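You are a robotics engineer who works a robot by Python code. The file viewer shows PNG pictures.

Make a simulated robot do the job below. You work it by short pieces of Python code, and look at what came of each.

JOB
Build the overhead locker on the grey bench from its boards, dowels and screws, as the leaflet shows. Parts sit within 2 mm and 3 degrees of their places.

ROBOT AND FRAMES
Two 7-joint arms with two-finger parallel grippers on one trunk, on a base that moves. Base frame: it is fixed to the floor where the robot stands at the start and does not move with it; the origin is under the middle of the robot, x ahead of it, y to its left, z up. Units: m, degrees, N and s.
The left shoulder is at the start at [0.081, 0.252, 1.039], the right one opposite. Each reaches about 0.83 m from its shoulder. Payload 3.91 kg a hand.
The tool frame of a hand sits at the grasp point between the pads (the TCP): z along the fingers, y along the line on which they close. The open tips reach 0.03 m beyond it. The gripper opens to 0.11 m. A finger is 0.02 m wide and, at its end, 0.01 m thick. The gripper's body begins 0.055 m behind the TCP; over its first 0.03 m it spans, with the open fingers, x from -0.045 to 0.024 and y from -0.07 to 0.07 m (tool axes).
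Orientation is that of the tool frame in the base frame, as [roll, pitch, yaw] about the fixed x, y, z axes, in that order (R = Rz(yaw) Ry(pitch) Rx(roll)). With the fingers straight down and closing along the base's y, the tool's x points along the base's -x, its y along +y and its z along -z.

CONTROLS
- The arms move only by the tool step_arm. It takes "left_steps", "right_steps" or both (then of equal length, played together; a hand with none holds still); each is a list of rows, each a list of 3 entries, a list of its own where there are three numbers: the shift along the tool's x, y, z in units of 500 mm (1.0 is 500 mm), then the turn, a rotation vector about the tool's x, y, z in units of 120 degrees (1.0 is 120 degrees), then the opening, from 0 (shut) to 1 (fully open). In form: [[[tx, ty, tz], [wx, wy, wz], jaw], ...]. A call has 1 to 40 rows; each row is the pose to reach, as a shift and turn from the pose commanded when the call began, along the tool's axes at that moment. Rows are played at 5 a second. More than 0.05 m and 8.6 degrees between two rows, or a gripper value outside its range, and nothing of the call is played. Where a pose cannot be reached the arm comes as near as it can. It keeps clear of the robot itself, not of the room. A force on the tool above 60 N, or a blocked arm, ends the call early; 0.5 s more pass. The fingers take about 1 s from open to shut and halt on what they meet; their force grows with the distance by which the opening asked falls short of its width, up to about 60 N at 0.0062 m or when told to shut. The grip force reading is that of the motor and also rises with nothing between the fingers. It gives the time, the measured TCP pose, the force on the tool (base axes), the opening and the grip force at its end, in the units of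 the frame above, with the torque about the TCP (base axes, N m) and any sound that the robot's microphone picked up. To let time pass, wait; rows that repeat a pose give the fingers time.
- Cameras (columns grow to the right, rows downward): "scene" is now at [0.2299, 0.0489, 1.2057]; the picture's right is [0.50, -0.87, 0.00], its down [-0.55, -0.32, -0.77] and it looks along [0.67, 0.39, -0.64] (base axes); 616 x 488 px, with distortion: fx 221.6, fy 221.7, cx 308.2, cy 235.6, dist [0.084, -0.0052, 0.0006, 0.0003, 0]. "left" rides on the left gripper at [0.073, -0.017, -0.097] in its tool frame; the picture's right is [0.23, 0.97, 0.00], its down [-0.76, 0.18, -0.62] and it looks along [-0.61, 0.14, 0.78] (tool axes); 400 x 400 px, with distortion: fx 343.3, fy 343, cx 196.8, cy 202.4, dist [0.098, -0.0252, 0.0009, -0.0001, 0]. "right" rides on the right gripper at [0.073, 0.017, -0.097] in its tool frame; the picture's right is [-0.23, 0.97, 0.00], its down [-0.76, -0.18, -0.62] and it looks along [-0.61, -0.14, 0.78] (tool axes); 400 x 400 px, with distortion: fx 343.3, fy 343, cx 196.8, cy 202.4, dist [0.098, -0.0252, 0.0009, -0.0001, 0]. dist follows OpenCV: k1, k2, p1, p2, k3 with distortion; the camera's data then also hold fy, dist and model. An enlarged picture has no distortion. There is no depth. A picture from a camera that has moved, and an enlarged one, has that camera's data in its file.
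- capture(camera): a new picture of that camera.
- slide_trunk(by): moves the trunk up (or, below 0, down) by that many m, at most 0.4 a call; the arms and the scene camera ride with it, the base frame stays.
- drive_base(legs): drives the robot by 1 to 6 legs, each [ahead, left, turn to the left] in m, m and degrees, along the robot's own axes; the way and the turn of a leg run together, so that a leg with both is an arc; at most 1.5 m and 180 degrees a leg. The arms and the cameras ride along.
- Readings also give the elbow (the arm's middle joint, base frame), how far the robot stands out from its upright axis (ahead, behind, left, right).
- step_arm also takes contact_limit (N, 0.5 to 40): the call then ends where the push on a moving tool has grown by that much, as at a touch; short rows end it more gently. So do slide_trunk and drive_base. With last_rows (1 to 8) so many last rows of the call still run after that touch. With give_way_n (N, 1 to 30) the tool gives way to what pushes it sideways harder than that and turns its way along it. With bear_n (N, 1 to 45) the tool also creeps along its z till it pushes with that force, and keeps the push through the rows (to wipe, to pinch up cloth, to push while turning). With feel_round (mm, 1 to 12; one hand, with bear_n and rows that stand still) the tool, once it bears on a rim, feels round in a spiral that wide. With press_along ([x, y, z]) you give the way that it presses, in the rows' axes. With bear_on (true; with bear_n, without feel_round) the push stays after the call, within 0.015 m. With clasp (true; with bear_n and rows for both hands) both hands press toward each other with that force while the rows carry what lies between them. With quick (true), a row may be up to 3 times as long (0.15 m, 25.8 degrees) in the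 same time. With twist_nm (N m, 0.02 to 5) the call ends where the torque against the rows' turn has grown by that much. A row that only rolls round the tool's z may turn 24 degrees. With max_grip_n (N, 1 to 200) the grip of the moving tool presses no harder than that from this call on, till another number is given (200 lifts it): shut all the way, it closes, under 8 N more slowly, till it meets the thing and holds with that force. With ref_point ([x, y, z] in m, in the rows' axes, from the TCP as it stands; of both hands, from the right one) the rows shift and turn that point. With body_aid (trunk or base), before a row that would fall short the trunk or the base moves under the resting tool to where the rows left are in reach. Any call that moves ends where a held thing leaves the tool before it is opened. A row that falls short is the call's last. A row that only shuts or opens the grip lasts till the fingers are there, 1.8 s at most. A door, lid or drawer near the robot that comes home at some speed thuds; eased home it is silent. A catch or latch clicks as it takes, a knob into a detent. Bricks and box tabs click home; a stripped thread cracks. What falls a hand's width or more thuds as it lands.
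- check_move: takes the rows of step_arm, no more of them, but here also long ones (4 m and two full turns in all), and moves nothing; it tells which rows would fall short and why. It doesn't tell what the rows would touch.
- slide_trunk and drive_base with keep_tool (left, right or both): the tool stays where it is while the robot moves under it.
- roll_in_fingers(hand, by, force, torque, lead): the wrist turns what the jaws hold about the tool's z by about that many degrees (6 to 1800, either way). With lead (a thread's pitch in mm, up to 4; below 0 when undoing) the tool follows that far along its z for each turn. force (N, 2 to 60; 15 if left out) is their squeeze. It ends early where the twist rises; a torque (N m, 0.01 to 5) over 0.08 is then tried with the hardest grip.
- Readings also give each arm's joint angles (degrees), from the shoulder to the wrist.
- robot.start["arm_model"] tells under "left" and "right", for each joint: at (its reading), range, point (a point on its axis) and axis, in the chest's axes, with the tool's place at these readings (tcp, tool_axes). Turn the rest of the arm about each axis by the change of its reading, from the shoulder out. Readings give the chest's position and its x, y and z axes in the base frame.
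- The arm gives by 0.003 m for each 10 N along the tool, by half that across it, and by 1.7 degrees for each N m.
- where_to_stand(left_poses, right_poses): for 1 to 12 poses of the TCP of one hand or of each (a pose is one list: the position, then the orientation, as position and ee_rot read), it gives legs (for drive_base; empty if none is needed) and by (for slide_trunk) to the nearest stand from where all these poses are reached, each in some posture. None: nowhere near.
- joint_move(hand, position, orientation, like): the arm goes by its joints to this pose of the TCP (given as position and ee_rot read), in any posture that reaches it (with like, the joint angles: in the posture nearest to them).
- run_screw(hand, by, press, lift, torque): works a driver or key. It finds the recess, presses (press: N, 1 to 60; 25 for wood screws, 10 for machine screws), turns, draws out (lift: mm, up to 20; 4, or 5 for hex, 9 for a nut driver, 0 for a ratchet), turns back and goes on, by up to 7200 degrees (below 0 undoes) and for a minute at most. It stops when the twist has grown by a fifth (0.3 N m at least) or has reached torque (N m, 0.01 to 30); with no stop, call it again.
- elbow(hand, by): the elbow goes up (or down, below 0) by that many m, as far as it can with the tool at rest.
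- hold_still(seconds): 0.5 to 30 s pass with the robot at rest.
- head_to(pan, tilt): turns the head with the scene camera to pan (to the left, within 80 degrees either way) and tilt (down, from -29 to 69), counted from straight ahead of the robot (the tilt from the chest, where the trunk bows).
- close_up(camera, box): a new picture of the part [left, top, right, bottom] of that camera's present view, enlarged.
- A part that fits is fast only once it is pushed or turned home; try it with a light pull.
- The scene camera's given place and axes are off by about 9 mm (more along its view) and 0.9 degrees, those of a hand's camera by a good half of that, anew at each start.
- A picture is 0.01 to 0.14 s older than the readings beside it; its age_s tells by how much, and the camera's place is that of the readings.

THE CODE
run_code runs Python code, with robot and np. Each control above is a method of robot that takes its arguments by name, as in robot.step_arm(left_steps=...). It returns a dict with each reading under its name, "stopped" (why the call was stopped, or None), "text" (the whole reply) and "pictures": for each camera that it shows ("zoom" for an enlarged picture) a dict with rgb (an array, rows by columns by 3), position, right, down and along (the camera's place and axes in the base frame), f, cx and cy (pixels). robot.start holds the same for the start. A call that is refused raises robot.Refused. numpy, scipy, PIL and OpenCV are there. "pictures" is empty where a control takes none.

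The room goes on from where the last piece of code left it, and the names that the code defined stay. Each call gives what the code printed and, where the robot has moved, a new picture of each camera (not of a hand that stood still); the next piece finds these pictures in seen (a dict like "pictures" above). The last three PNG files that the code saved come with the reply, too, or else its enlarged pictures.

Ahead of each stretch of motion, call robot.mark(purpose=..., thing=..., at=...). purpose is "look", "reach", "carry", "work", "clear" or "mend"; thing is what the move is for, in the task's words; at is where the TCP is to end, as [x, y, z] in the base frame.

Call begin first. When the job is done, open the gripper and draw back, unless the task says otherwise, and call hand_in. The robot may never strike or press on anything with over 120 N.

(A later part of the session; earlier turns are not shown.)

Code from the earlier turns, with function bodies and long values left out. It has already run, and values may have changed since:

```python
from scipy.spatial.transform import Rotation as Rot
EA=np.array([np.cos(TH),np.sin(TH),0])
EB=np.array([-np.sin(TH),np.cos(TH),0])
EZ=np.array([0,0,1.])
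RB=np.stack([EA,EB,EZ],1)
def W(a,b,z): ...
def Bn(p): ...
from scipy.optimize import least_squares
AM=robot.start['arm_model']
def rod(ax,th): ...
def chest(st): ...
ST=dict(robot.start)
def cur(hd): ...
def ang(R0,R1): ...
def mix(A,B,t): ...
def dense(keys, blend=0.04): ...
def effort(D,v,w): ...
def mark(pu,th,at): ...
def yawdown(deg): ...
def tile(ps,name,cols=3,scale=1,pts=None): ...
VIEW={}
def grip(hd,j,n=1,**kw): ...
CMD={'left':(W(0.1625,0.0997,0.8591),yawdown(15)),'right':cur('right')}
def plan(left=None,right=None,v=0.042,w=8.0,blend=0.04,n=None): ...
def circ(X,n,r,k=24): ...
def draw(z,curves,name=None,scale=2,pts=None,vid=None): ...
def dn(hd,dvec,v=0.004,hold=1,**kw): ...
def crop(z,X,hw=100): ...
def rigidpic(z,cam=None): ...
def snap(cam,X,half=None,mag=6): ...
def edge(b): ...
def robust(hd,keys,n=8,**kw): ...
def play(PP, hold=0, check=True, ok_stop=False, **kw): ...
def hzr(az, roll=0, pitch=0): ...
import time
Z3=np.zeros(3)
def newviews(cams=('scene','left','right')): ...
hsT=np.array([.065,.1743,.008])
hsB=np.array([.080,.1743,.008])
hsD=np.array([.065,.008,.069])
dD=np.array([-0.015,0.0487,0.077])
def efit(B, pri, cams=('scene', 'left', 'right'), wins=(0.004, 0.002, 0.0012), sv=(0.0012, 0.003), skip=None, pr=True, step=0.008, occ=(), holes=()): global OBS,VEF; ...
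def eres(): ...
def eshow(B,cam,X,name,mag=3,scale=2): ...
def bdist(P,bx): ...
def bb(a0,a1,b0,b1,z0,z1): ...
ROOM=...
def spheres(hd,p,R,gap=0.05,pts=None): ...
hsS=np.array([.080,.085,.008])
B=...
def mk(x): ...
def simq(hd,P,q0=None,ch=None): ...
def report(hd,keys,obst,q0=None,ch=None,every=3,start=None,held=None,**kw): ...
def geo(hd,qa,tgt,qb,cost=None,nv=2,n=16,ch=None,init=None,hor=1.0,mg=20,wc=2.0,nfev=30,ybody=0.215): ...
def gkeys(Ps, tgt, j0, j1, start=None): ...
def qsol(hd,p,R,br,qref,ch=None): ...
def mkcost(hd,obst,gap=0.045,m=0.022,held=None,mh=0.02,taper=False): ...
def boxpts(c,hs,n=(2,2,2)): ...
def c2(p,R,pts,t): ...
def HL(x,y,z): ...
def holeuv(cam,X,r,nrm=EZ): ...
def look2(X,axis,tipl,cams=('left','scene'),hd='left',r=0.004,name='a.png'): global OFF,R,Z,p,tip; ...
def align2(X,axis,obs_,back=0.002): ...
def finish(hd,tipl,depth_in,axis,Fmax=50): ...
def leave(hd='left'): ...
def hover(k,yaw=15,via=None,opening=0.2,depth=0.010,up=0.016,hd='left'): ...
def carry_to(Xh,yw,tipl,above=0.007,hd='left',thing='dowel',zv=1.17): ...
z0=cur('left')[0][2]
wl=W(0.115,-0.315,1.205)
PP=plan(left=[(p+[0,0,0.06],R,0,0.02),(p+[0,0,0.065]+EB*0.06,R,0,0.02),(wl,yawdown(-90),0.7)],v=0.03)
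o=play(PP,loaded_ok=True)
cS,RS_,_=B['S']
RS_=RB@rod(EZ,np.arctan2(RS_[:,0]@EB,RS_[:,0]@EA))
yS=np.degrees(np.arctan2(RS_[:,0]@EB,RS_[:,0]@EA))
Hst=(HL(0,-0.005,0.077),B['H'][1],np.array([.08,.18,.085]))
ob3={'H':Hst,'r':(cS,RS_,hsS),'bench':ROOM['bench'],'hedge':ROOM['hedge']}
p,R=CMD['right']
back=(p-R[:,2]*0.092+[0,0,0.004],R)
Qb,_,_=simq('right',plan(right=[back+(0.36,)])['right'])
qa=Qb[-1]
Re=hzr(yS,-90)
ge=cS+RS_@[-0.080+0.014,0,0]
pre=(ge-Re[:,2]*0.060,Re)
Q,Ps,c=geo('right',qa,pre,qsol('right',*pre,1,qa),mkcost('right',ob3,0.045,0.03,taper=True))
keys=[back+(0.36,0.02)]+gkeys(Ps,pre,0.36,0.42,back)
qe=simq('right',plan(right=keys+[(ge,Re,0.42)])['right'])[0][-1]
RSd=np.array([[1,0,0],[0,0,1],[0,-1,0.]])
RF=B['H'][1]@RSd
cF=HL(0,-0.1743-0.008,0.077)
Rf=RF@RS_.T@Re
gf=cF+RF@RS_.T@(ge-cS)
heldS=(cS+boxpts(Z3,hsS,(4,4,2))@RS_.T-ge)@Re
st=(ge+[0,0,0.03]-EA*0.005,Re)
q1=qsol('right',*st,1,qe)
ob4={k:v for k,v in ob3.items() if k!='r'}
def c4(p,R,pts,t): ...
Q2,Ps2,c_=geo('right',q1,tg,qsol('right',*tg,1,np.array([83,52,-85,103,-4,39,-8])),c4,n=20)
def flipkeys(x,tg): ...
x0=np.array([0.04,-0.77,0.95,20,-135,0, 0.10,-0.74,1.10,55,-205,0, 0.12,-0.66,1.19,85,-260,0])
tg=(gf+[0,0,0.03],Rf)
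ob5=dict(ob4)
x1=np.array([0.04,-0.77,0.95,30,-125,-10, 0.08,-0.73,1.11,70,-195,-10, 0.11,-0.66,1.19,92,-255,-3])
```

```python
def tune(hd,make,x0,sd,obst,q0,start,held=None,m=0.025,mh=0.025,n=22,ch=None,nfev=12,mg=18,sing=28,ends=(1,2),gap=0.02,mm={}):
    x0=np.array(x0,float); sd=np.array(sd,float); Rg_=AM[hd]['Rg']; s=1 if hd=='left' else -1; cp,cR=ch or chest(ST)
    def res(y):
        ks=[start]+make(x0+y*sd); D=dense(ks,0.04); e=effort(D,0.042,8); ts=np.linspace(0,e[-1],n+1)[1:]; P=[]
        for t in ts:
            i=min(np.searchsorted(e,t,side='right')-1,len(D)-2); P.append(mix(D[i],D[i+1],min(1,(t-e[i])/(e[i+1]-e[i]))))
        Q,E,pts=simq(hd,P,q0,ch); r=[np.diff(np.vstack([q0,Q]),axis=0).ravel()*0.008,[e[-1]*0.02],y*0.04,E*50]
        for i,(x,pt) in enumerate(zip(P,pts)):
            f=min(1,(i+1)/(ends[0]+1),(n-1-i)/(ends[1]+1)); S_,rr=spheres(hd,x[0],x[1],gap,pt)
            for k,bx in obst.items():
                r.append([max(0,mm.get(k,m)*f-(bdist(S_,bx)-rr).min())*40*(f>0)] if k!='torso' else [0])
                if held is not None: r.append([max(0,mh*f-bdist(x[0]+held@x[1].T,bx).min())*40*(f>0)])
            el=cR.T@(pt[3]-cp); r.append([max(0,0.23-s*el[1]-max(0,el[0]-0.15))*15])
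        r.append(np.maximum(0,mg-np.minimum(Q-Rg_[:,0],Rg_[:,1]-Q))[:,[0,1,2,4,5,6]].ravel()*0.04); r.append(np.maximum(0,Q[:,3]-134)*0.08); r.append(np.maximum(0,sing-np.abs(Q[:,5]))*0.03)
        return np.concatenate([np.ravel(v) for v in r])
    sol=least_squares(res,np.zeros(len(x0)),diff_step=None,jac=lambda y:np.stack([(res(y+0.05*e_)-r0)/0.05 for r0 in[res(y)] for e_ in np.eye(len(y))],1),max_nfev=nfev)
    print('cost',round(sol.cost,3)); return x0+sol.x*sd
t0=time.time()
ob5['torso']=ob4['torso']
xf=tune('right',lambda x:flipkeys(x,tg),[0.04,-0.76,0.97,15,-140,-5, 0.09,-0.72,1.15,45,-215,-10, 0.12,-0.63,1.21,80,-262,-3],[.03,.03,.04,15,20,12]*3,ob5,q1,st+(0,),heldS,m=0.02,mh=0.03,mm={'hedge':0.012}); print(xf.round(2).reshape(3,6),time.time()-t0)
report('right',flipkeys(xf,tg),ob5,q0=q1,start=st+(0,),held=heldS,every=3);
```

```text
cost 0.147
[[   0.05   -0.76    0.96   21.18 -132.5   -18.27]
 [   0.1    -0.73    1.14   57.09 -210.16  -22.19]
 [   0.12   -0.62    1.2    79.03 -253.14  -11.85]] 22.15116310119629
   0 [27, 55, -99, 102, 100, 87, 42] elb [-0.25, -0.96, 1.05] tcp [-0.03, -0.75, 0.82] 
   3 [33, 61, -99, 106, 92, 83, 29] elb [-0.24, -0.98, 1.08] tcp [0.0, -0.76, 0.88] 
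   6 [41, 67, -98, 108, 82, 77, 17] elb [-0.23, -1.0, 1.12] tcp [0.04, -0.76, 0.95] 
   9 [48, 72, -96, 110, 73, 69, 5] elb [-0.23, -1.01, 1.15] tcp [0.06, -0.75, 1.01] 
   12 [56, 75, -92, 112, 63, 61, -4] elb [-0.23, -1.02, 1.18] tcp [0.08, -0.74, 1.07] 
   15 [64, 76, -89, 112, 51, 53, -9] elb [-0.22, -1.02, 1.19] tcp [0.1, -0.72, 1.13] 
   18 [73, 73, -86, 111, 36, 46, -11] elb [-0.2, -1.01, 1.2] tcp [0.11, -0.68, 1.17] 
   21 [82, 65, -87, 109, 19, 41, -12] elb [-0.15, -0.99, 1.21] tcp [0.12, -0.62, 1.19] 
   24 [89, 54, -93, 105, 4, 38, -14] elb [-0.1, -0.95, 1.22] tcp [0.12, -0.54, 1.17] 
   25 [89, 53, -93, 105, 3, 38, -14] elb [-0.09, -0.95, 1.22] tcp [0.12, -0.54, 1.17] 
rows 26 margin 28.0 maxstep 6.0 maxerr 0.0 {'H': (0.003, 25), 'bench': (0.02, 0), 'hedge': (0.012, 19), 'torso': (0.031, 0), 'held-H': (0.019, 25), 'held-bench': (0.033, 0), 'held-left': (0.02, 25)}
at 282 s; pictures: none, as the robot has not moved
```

```python
def viakeys(x,tg,j):
    x=np.reshape(x,(-1,6)); return [(W(*v[:3]),hzr(*v[3:]),j,0.1) for v in x]+[tg+(j,)]
pre=(ge-Re[:,2]*0.058,Re); obx=dict(ob3)
xe=tune('right',lambda x:viakeys(x,pre,0.42),[0.0,-0.66,0.90,62,-90,5, -0.115,-0.73,0.82,20,-90,8],[.03,.03,.03,15,15,12]*2,obx,qa,back+(0.36,),m=0.022,gap=0.046,mm={'hedge':0.01}); print(xe.round(2).reshape(-1,6))
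keys=[back+(0.36,0.02)]+viakeys(xe,pre,0.42); report('right',keys,ob3,every=4); rb=robust('right',keys+[(ge,Re,0.42)],n=4); print(rb); assert rb==4
mark('clear','assembly',back[0])
o=grip('right',0.36); assert not o['stopped']
mark('reach','left side board',ge)
o=play(plan(right=keys),hold=1)
```

```text
cost 0.073
[[ -0.    -0.66   0.9   60.84 -87.98  -1.11]
 [ -0.12  -0.73   0.83  22.07 -87.02   3.84]]
   0 [72, 31, -114, 69, 25, 57, 126] elb [-0.05, -0.85, 1.11] tcp [0.12, -0.51, 0.9] 
   4 [67, 54, -112, 89, 30, 52, 114] elb [-0.13, -0.95, 1.13] tcp [0.06, -0.63, 0.9] 
   8 [37, 69, -102, 109, 63, 53, 69] elb [-0.25, -1.0, 1.12] tcp [-0.05, -0.69, 0.87] 
   12 [18, 60, -99, 104, 86, 80, 48] elb [-0.28, -0.97, 1.06] tcp [-0.11, -0.74, 0.81] 
   15 [15, 52, -94, 96, 94, 89, 46] elb [-0.29, -0.94, 1.03] tcp [-0.09, -0.75, 0.79] 
rows 16 margin 26.0 maxstep 12.0 maxerr 0.0 {'H': (-0.071, 0), 'r': (0.02, 15), 'bench': (0.046, 6), 'hedge': (0.029, 3)}
4
t 284.7 stopped: None
right B [ 0.1216 -0.5035  0.9066] rpyB [  90.     0.2 -179.5] F [-0.4  0.3 -0.9] T [-0.01 -0.01 -0.01] gap 0.0394 gf 0.1 q [73.0, 30.4, -114.1, 70.2, 24.9, 55.6, 126.7] elb [-0.048 -0.845  1.113]
right joints allow a turn about the tool's z of: [60.0, -340.0]|stops so far: 1, the hardest at 118 N
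t 288.2 stopped: None
right B [-0.0895 -0.7514  0.7904] rpyB [89.9 -0.2 89.8] F [0.  0.4 0.4] T [-0.    0.03  0.03] gap 0.0455 gf 0.1 q [14.9, 52.3, -93.0, 97.0, 94.0, 88.8, 45.5] elb [-0.285 -0.945  1.026]
right joints allow a turn about the tool's z of: [120.0, -220.0]|stops so far: 1, the hardest at 118 N
 err mm [ 0.2 -0.1  3.4] deg [ 0.2  -0.1   0.07]
at 288 s; pictures: scene, right
```

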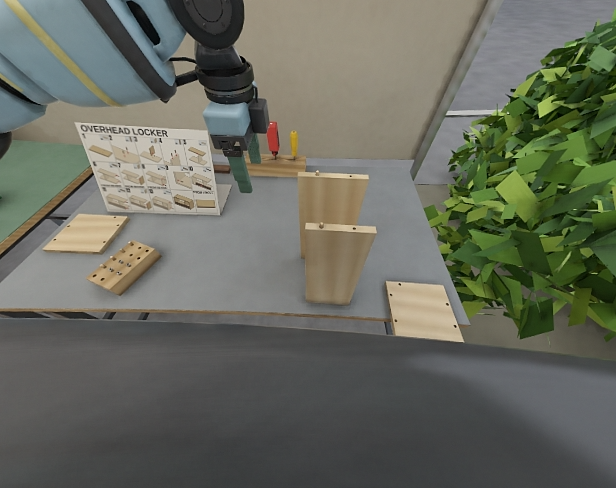

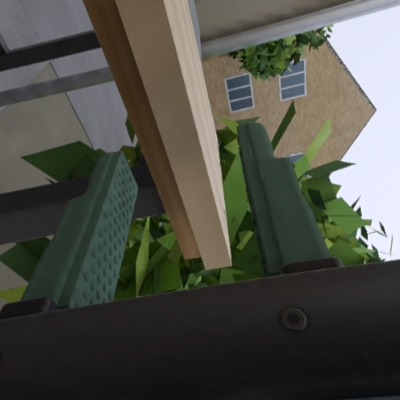

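```python
newviews()
be=lambda z:np.array([W(edge(b),b,z) for b in np.linspace(-0.66,-0.89,12)])
def dense3(V,n=10): return np.vstack([np.linspace(a,b,n) for a,b in zip(V[:-1],V[1:])])
near=lambda s,z:np.array([cS+RS_@[-0.08,y,z] for y in np.linspace(0.05,-0.085,12)])
draw(rigidpic(VIEW['right'],'right'),[be(0.779),near(0,0.008),near(0,-0.008),be(0.755)],'a.png',2.5)
```

```text
at 288 s; pictures: a.png
```

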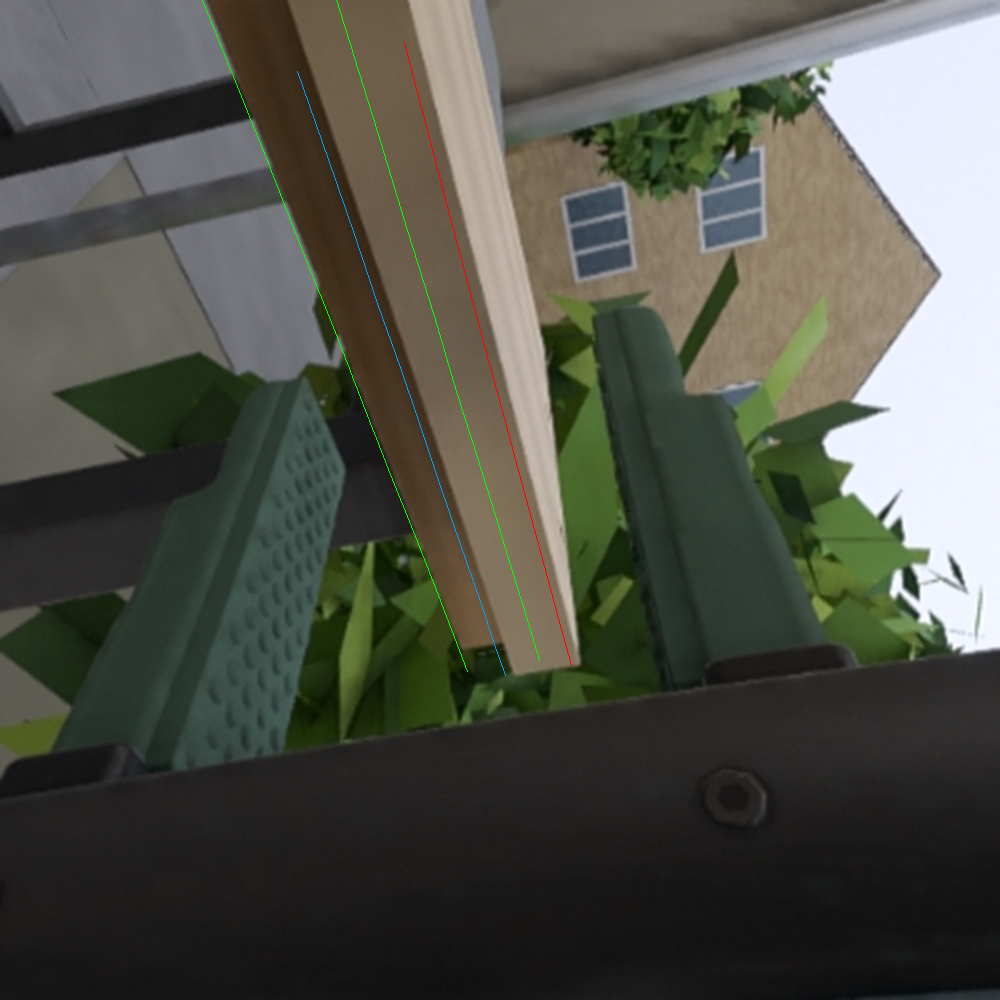

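```python
gq=cS+RS_@[-0.080+0.013,0,0.0018]; err=cur('right')[0]-CMD['right'][0]
o=play(plan(right=[(gq-0.8*err,Re,0.33)],v=0.02),hold=2); print('off',((cur('right')[0]-gq)@RB*1e3).round(1))
assert np.linalg.norm(o['right_contact_force'])<3 and abs((cur('right')[0]-gq)[2])<0.002
o=grip('right',0); assert 0.012<o['right_finger_gap']<0.018
```

```text
t 290.2 stopped: None
right B [-0.0326 -0.7518  0.7886] rpyB [89.7 -0.3 89.6] F [-0.7 -1.  -0.7] T [0.01 0.03 0.02] gap 0.0365 gf 0.0 q [20.2, 51.0, -90.9, 94.5, 97.8, 83.0, 46.4] elb [-0.267 -0.938  1.028]
right joints allow a turn about the tool's z of: [120.0, -220.0]|stops so far: 1, the hardest at 118 N
 err mm [ 0.3 -0.2  2.5] deg [ 0.3  -0.3  -0.13]
off [ 0.1 -0.2 -0.2]
t 291.1 stopped: None
right B [-0.0327 -0.7517  0.7885] rpyB [90.  -0.1 89.6] F [0.1 0.3 0.9] T [-0.07  0.09  0.01] gap 0.0155 gf 60.5 q [20.2, 51.2, -90.9, 94.9, 98.1, 82.7, 46.0] elb [-0.265 -0.943  1.03 ]
right joints allow a turn about the tool's z of: [120.0, -220.0]|stops so far: 1, the hardest at 118 N
at 291 s; pictures: scene, right
```

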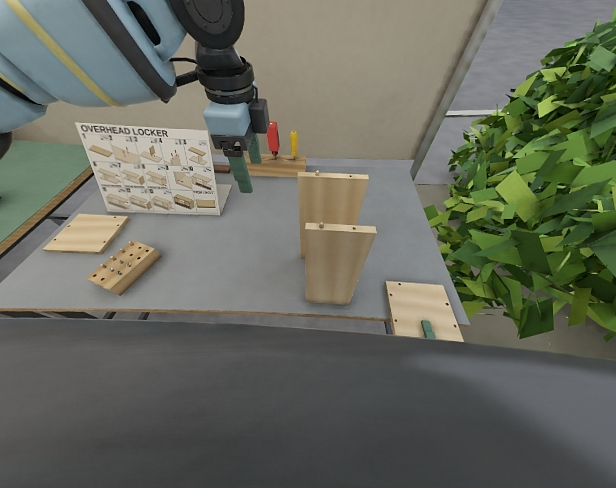

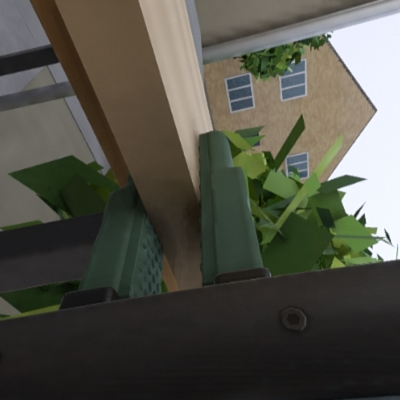

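```python
newviews()
B['H']=efit({'H':B['H']},{'H':([.002,.002,.0006],.3)},cams=('scene','left'))['H']
cH,RH_,_=B['H']
Bs=efit({'b':(cH,RH_,[(Z3,hsB)]),'t':(HL(-0.015,0,0.154),RH_,[(Z3,hsT)])},{'b':([.002,.002,.0005],.6),'t':([.002,.002,.0005],.6)},cams=('scene','left'),occ=[(cH+RH_@dD,RH_,hsD+0.002)])
xb=Bs['b'][0]+Bs['b'][1]@[0.035,-0.1743,0]; xt=Bs['t'][0]+Bs['t'][1]@[0.035,-0.1743,0]; print('dowel to dowel',((xt-xb)@RH_*1e3).round(2))
pG,RG=cur('right'); Sin=(RG.T@(cS+[0,0,0.0015]-pG),RG.T@RS_)
RF=RH_@RSd; cF=HL(0,-0.1743-0.008,0.077); Rf=RF@Sin[1].T; gf=cF-Rf@Sin[0]; heldS=Sin[0]+boxpts(Z3,hsS,(4,4,2))@Sin[1].T
tg=(gf+[0,0,0.030],Rf); p,R=CMD['right']
keys=[(p+[0,0,0.036]-EA*0.004,R,0,0.015)]+flipkeys(xf,tg); keys[-1]=keys[-1]+(0.012,); keys+=[(gf+[0,0,0.016],Rf,0)]
ob5['H']=(HL(0,-0.005,0.077),RH_,np.array([.08,.18,.085]))
report('right',keys,ob5,held=heldS,every=6,w=7.5); rb=robust('right',keys,n=3); print(rb); assert rb==3
mark('carry','left side board',gf)
o=play(plan(right=keys,w=7.5),hold=2)
```

```text
H moved [-0.1 -0.6 -0. ] [ 0.05 -0.02 -0.05] -> [ 0.1951 -0.4713  0.9532] [-90.03  -0.03  89.44] sd [1.   1.06 0.52]
n {'scene': 246, 'left': 153} med res mm 0.131 grow -0.17 {'scene': ([-0.8, -0.3, 0.0], [0.03, -0.03, 0.02]), 'left': ([0.8, 0.6, 0.1], [-0.04, 0.06, 0.02])}
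b moved [ 0.  -0.2 -0. ] [ 0.02 -0.1  -0.04] -> [ 0.1951 -0.4715  0.9532] [-90.13  -0.05  89.4 ] sd [0.96 1.   0.41]
t moved [ 0.  -0.2 -0. ] [-0.06  0.06 -0.11] -> [ 0.041  -0.485   0.9531] [-89.98   0.03  89.33] sd [0.9  0.93 0.39]
n {'scene': 246, 'left': 102} med res mm 0.131 grow -0.17 {'scene': ([-0.2, -0.0, 0.1], [0.0, 0.03, -0.04]), 'left': ([0.2, 0.2, 0.3], [-0.01, -0.03, 0.06])}
dowel to dowel [-14.75   0.04 153.5 ]
   0 [20, 52, -91, 96, 98, 83, 45] elb [-0.27, -0.94, 1.03] tcp [-0.03, -0.75, 0.79] 
   6 [32, 66, -90, 108, 83, 75, 20] elb [-0.25, -0.99, 1.1] tcp [0.03, -0.76, 0.93] 
   12 [45, 74, -85, 111, 65, 63, 0] elb [-0.24, -1.01, 1.16] tcp [0.07, -0.75, 1.05] 
   18 [61, 75, -79, 112, 41, 47, -8] elb [-0.22, -1.01, 1.19] tcp [0.1, -0.7, 1.15] 
   24 [80, 60, -83, 107, 6, 39, -9] elb [-0.13, -0.97, 1.2] tcp [0.12, -0.58, 1.18] 
   27 [83, 53, -87, 104, -3, 38, -11] elb [-0.1, -0.95, 1.19] tcp [0.12, -0.54, 1.15] 
rows 28 margin 32.0 maxstep 6.0 maxerr 0.0 {'H': (-0.011, 27), 'bench': (-0.003, 0), 'hedge': (0.013, 20), 'torso': (0.031, 0), 'held-H': (0.005, 27), 'held-bench': (0.007, 0), 'held-left': (0.021, 26)}
3
t 297.1 stopped: None
right B [ 0.1167 -0.5368  1.1544] rpyB [-90.2  -0.6  -0.6] F [ 0.3  0.1 -2.6] T [-0.21  0.02 -0.02] gap 0.0155 gf 60.3 q [82.9, 53.0, -86.6, 104.6, -3.4, 38.0, -10.9] elb [-0.094 -0.949  1.191]
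right joints allow a turn about the tool's z of: [220.0, -210.0]|stops so far: 1, the hardest at 118 N
 err mm [-0.5  0.8  3. ] deg [-0.24 -0.66 -0.17]
at 297 s; pictures: scene, right, 1175_zoom.png, 1176_zoom.png, 1177_zoom.png
```

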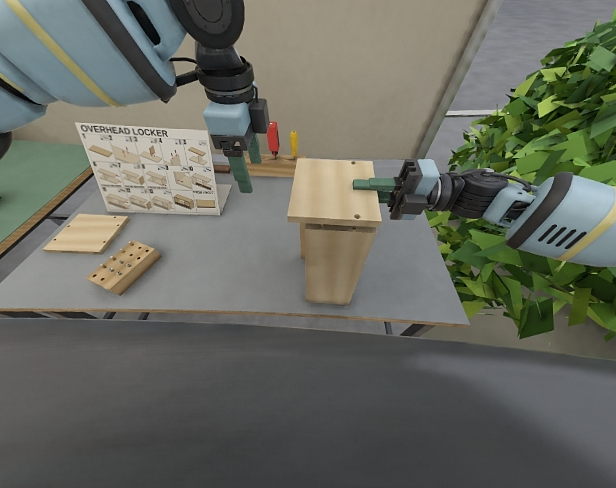

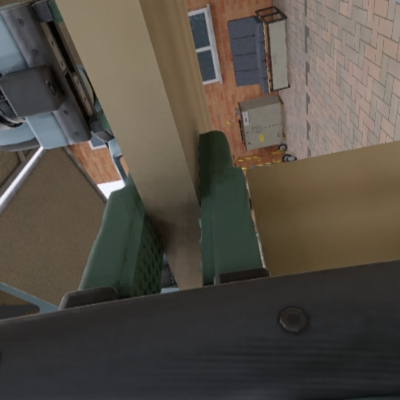

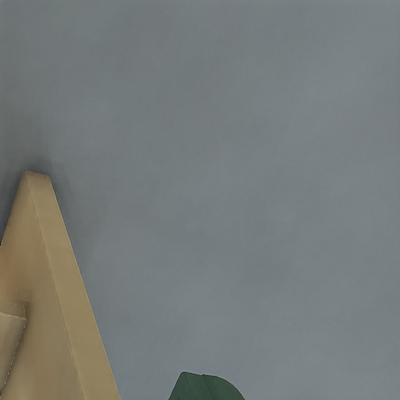

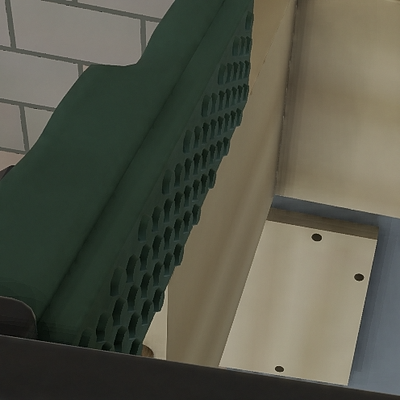

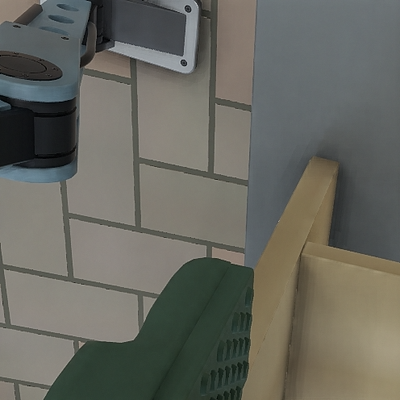

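```python
def fitHS(show_=True,sS=(.002,.7)):
    global B
    p,R=cur('right'); newviews()
    Bx=efit({'H':B['H'],'S':(p+R@Sin[0],R@Sin[1],[(Z3,hsS)])},{'H':([.0015,.0015,.0005],.2),'S':sS},wins=(0.003,0.0016,0.001)); B.update(Bx)
    cH,RH_,_=B['H']; c,R_,_=B['S']; RF=RH_@RSd_; cF=HL(0,ySide,0.077); d=cF-c; rv=np.degrees(Rot.from_matrix(RF@R_.T).as_rotvec())
    dd=[(cF+RF@l)-(c+R_@l) for l in DOWS]; print('to go',(d@RB*1e3).round(2),'turn',(rv@RB).round(2),'at dowels',[(x@RB*1e3).round(2).tolist() for x in dd])
    if show_:
        eshow(Bx,'scene',cF-[0,0,0.03],'a.png',3.6,2); tile([eshow(Bx,c_,None,None,1,2) for c_ in('left','right')],'b.png',2)
    return d,rv,cF,RF
RSd_=RSd; ySide=-0.1743-0.008; DOWS=[np.array([0.035,0.077,0.008]),np.array([0.02,-0.077,0.008])]
d,rv,cF,RF=fitHS(); eres()
```

```text
H moved [0.  0.1 0.3] [-0.04 -0.01  0.03] -> [ 0.1951 -0.4712  0.9535] [-90.05   0.01  89.47] sd [0.78 0.84 0.43]
S moved [-1.4 -0.5 -0.3] [-0.05  0.24 -0.14] -> [ 0.1163 -0.4704  1.1538] [179.54   0.26  89.13] sd [0.73 0.72 0.49]
n {'scene': 243, 'left': 167, 'right': 18} med res mm 0.077 grow -0.2 {'scene': ([0.2, -0.2, -0.8], [0.02, 0.01, -0.01]), 'left': ([1.0, 0.5, 0.2], [-0.04, 0.06, 0.02]), 'right': ([-0.7, -0.1, -1.0], [-0.02, -0.02, 0.08])}
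to go [  1.72  -0.04 -18.09] turn [0.25 0.41 0.34] at dowels [[1.46, 0.45, -18.5], [1.54, -0.46, -17.45]]
('scene', 'H', (0, 0, 1, 1)) 2 0.45 0.39
('scene', 'H', (0, 1, 1, 1)) 22 -0.08 0.15
('scene', 'H', (2, 0, -1, 1)) 16 0.04 0.11
('scene', 'H', (2, 0, 1, 1)) 16 -0.05 0.08
('scene', 'H', (2, 1, -1, 1)) 43 -0.04 0.15
('scene', 'H', (2, 1, 1, 1)) 43 0.02 0.19
('scene', 'H', (2, 2, -1, -1)) 1 0.31 0.0
('scene', 'H', (2, 2, 1, -1)) 1 0.25 0.0
('scene', 'S', (0, 0, -1, -1)) 20 0.1 0.03
('scene', 'S', (0, 0, -1, 1)) 19 -0.09 0.15
('scene', 'S', (0, 0, 1, -1)) 20 -0.04 0.07
('scene', 'S', (0, 1, -1, -1)) 15 -0.04 0.08
('scene', 'S', (0, 1, 1, -1)) 21 0.13 0.07
('scene', 'S', (0, 2, -1, -1)) 2 0.01 0.01
('scene', 'S', (0, 2, 1, -1)) 2 -0.22 0.02
('left', 'H', (0, 0, -1, 1)) 2 -0.01 0.02
('left', 'H', (0, 0, 1, 1)) 10 0.06 0.35
('left', 'H', (0, 1, -1, 1)) 6 -0.04 0.23
('left', 'H', (0, 1, 1, -1)) 32 0.03 0.03
('left', 'H', (0, 1, 1, 1)) 31 -0.01 0.28
('left', 'H', (0, 2, 1, 1)) 2 -0.13 0.01
('left', 'H', (1, 2, -1, -1)) 17 0.04 0.14
('left', 'H', (1, 2, 1, -1)) 17 -0.18 0.38
('left', 'H', (1, 2, 1, 1)) 17 0.34 0.02
('left', 'H', (2, 1, 1, 1)) 16 -0.04 0.08
('left', 'H', (2, 2, 1, 1)) 2 0.03 0.02
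('left', 'S', (0, 1, 1, 1)) 15 -0.02 0.03
('right', 'H', (2, 1, 1, -1)) 11 0.02 0.33
('right', 'S', (0, 1, -1, -1)) 7 -0.02 0.38
at 297 s; pictures: a.png, b.png
```

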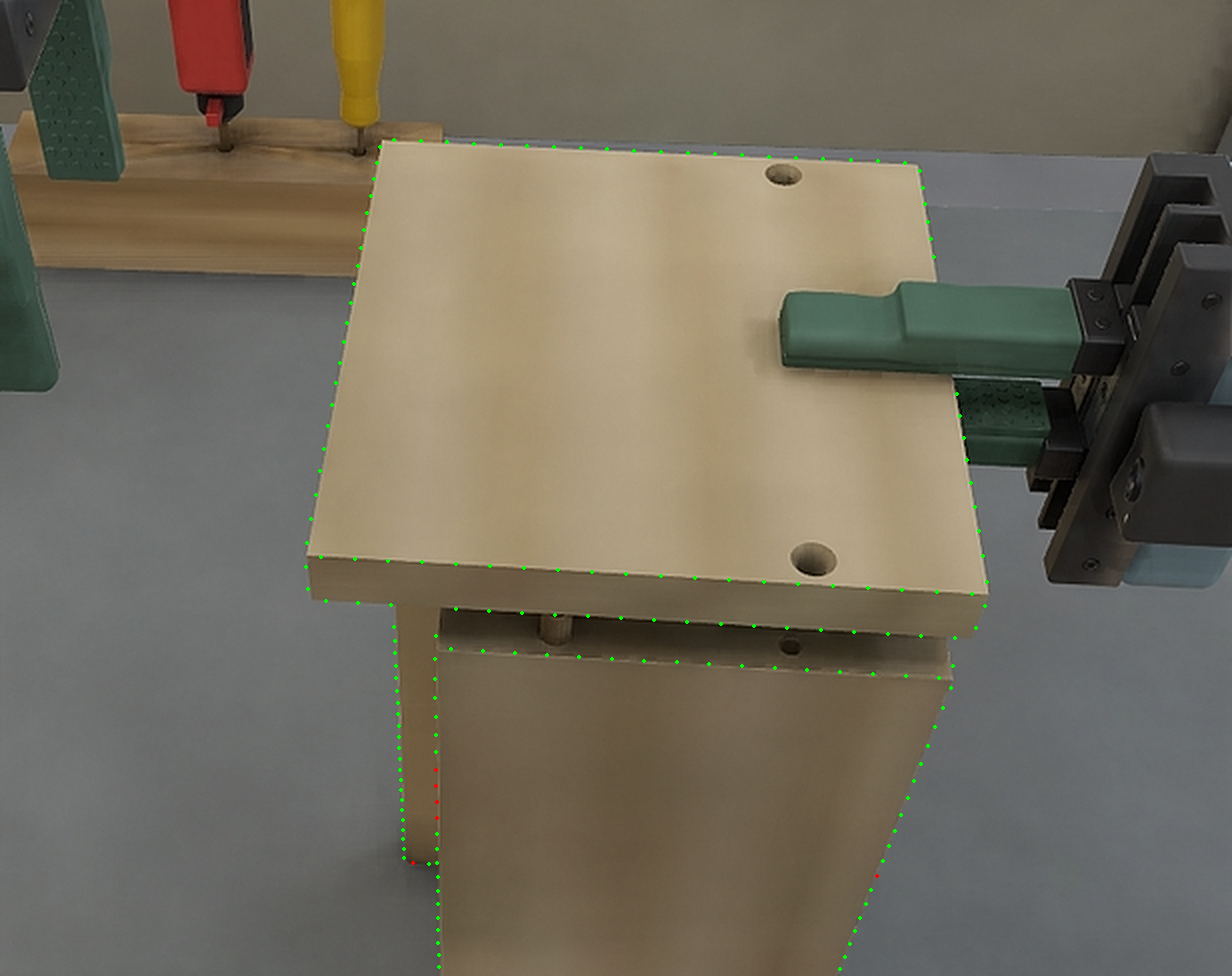

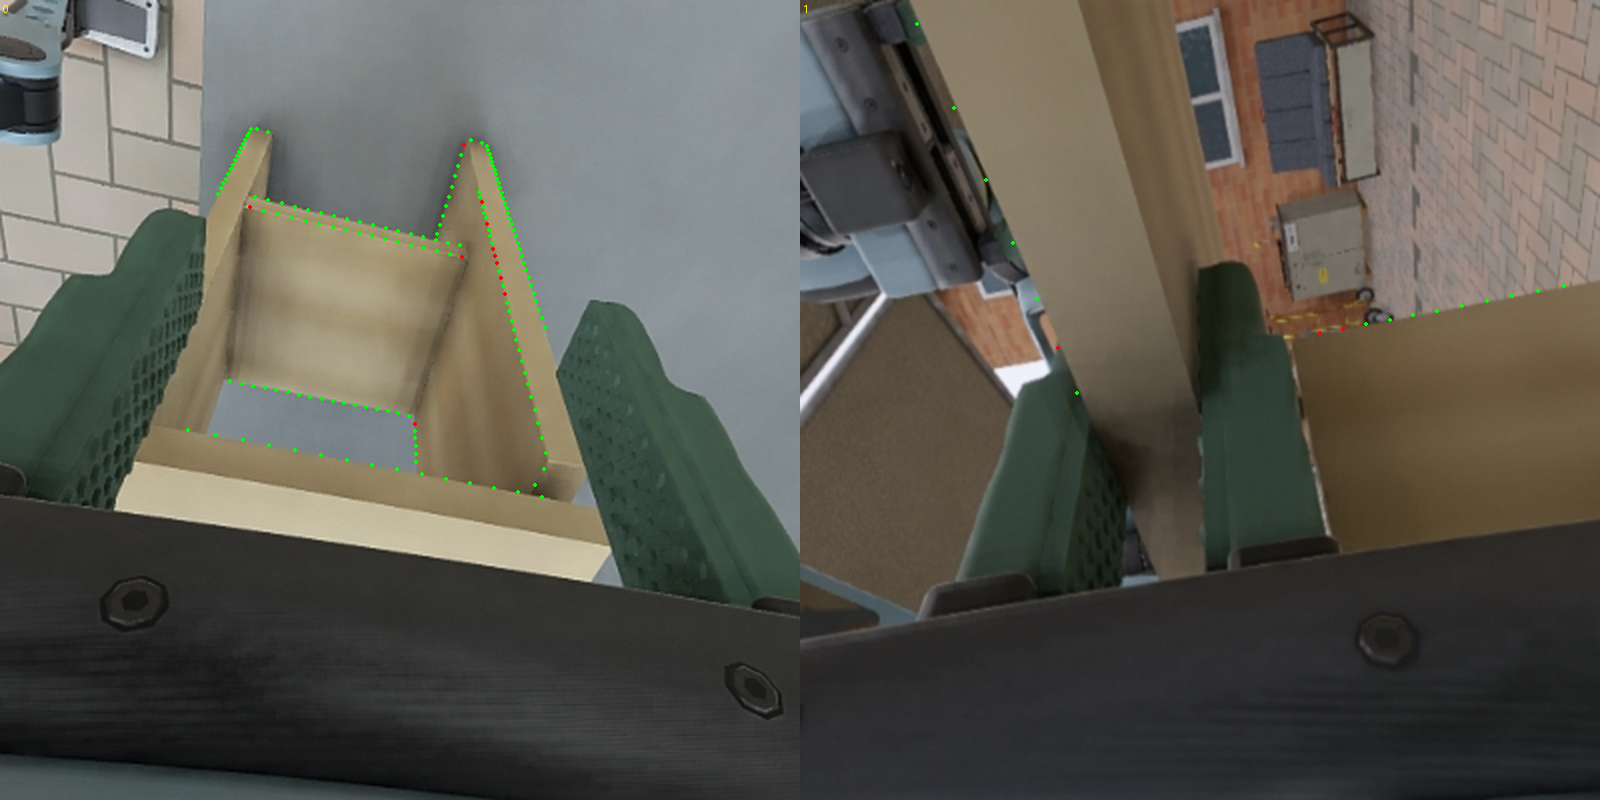

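```python
def movebody(hd,c,d,rv,v=0.004,hold=2,**kw):
    M=Rot.from_rotvec(np.radians(rv)).as_matrix(); p,R=CMD[hd]; return play(plan(**{hd:[(c+d+M@(p-c),M@R)]},v=v),hold=hold,check=False,**kw)
p,R=cur('right'); Sin=(R.T@(B['S'][0]-p),R.T@B['S'][1])
o=movebody('right',B['S'][0],d+[0,0,0.012],rv)
d,rv,cF,RF=fitHS(sS=(.001,.4))
```

```text
t 298.0 stopped: None
right B [ 0.1193 -0.5374  1.1484] rpyB [-89.8   0.1  -0. ] F [ 0.8  0.3 -2.6] T [-0.18 -0.02  0.01] gap 0.0155 gf 59.7 q [82.0, 52.3, -86.5, 103.2, -3.1, 39.4, -11.3] elb [-0.093 -0.945  1.191]
right joints allow a turn about the tool's z of: [220.0, -210.0]|stops so far: 1, the hardest at 118 N
 err mm [-0.1  0.3  3.4] deg [-0.08 -0.38  0.09]
H moved [-0.2 -0.   0.2] [ 0.   -0.01 -0.02] -> [ 0.1949 -0.4712  0.9537] [-90.06   0.01  89.45] sd [0.7  0.73 0.42]
S moved [ 0.2 -0.3 -0.2] [ 0.02 -0.05 -0.07] -> [ 0.1183 -0.4712  1.1481] [-179.81   -0.16   89.66] sd [0.62 0.61 0.46]
n {'scene': 240, 'left': 162, 'right': 18} med res mm 0.073 grow -0.19 {'scene': ([-0.1, -0.1, -0.6], [0.02, 0.0, -0.03]), 'left': ([0.6, 0.6, 0.5], [-0.04, 0.06, 0.06]), 'right': ([-0.6, -0.1, -0.9], [-0.04, 0.01, 0.07])}
to go [ -0.57   0.79 -12.17] turn [-0.17 -0.25 -0.21] at dowels [[-0.41, 0.48, -11.94], [-0.46, 1.05, -12.56]]
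at 298 s; pictures: scene, right, a.png, b.png
```

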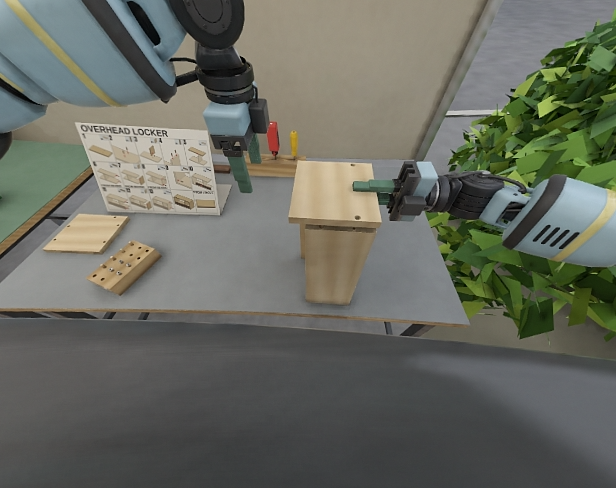

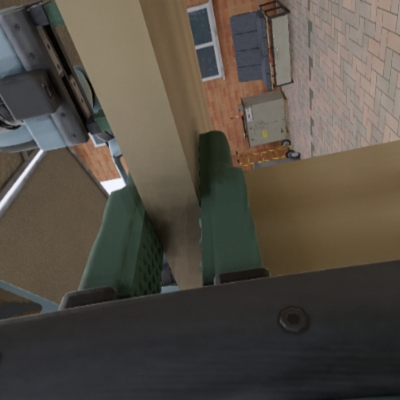

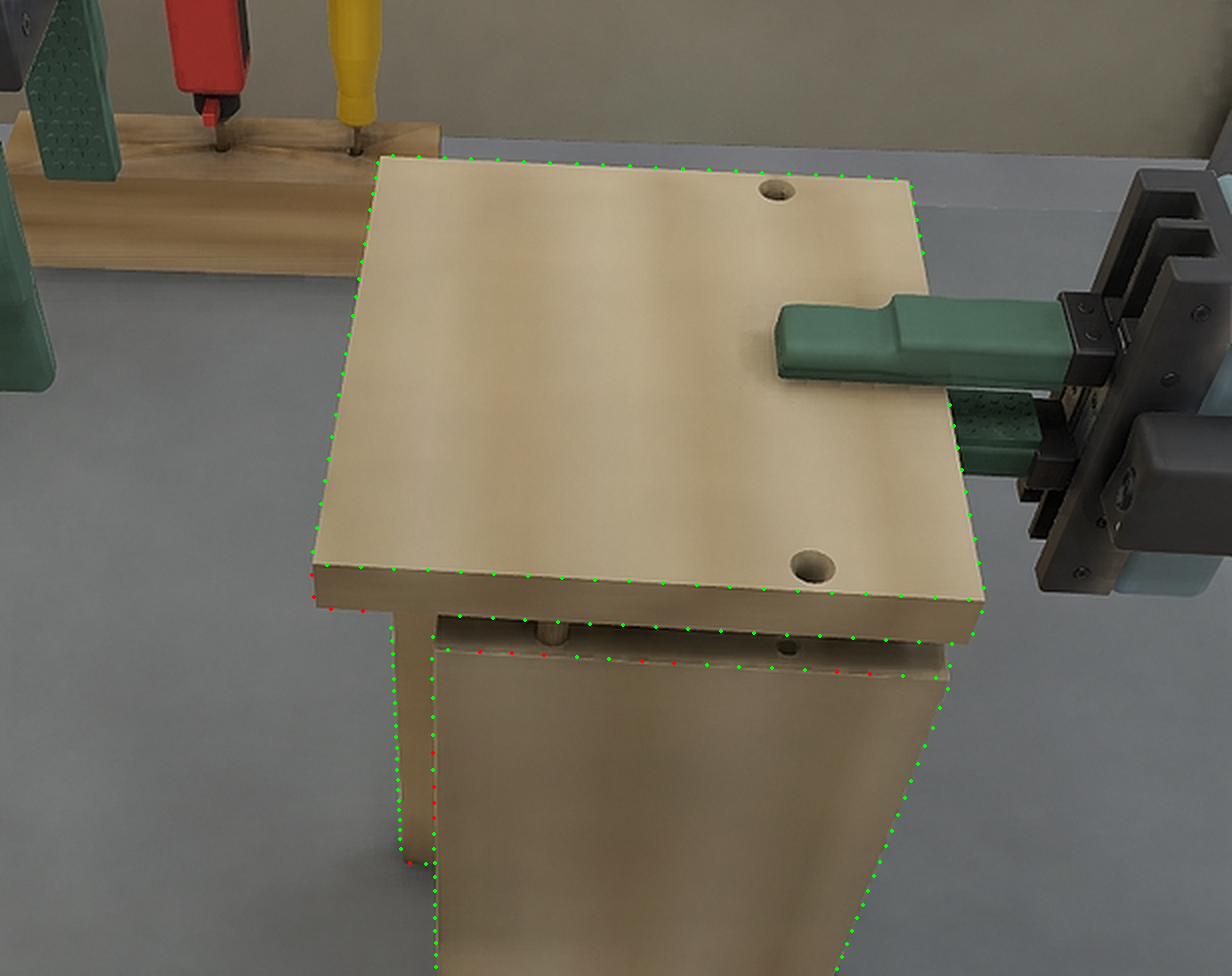

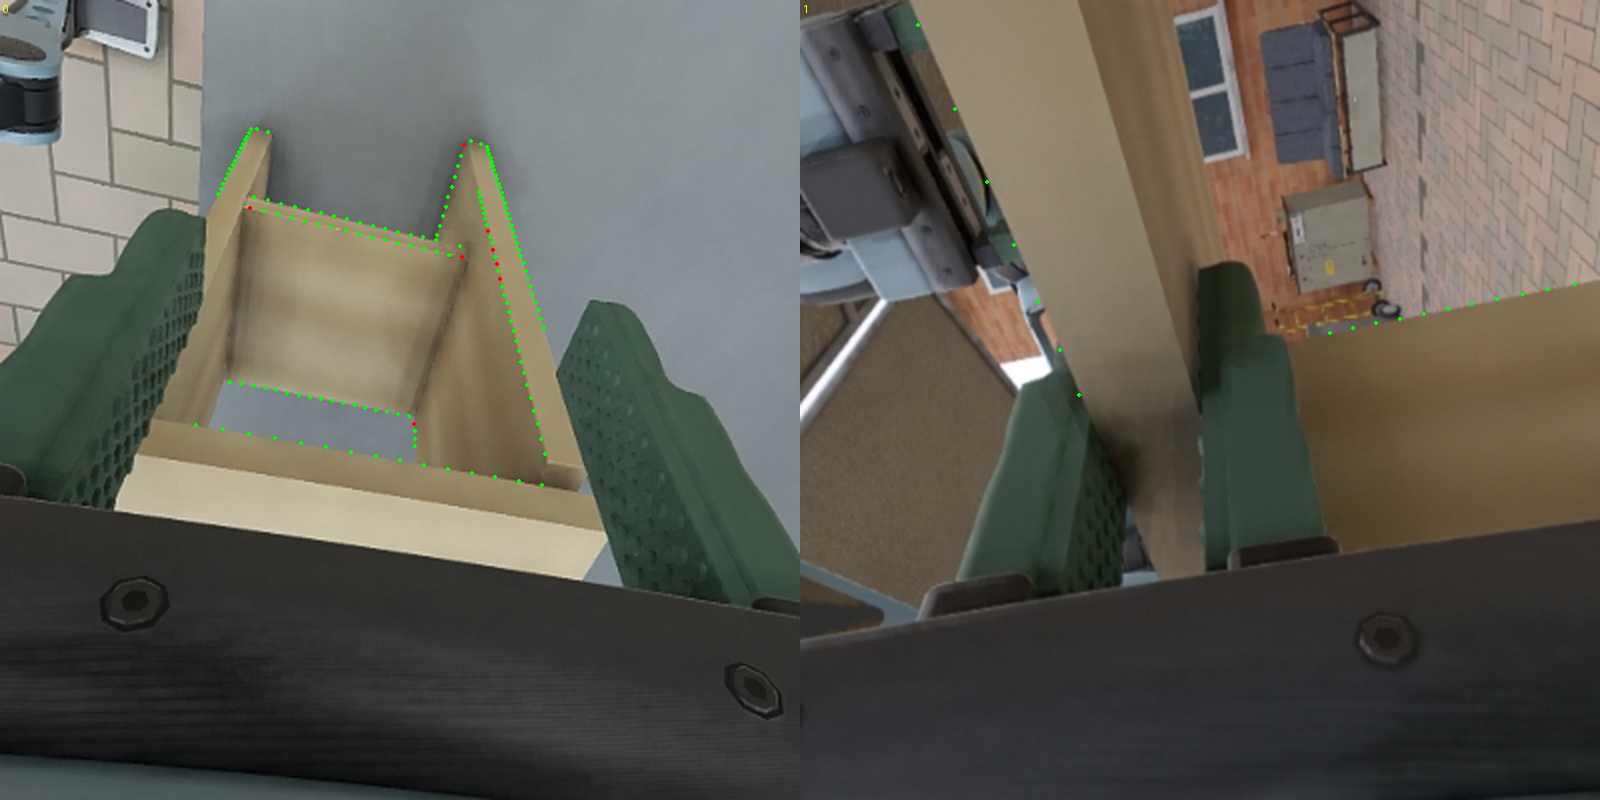

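```python
p,R=cur('right'); Sin=(R.T@(B['S'][0]-p),R.T@B['S'][1])
mark('work','left side board',p+[0,0,-0.012])
o=movebody('right',B['S'][0],np.array([d[0]*0.8,d[1]*0.8,-0.0095]),rv*0.6,v=0.003)
d,rv,cF,RF=fitHS(sS=(.001,.6))
```

```text
t 299.7 stopped: None
right B [ 0.1182 -0.5355  1.1391] rpyB [-89.1   0.1   0. ] F [0.2 0.4 3.2] T [0.15 0.01 0.02] gap 0.0155 gf 59.9 q [80.2, 52.1, -85.8, 102.8, -2.7, 39.6, -12.9] elb [-0.093 -0.944  1.183]
right joints allow a turn about the tool's z of: [230.0, -200.0]|stops so far: 1, the hardest at 118 N
 err mm [-0.5  1.6  3.4] deg [ 0.72 -0.23  0.22]
H moved [-0.2  0.6 -0.2] [ 0.03 -0.02  0.07] -> [ 0.1947 -0.4706  0.9536] [-90.07  -0.02  89.52] sd [0.7  0.73 0.42]
S moved [ 0.1 -0.9  1.1] [ 0.06  0.   -0.18] -> [ 0.1174 -0.4702  1.1407] [-179.8    -0.93   89.49] sd [0.62 0.61 0.47]
n {'scene': 236, 'left': 160, 'right': 18} med res mm 0.083 grow -0.2 {'scene': ([-0.0, 0.3, -1.2], [0.05, 0.0, -0.02]), 'left': ([0.6, 1.1, 0.3], [-0.03, 0.09, 0.04]), 'right': ([-0.6, -0.5, 0.2], [0.01, -0.01, 0.07])}
to go [ 0.1   0.17 -4.92] turn [-0.91 -0.26  0.03] at dowels [[0.12, 0.09, -5.11], [0.12, -0.0, -5.6]]
at 300 s; pictures: scene, right, a.png, b.png
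```

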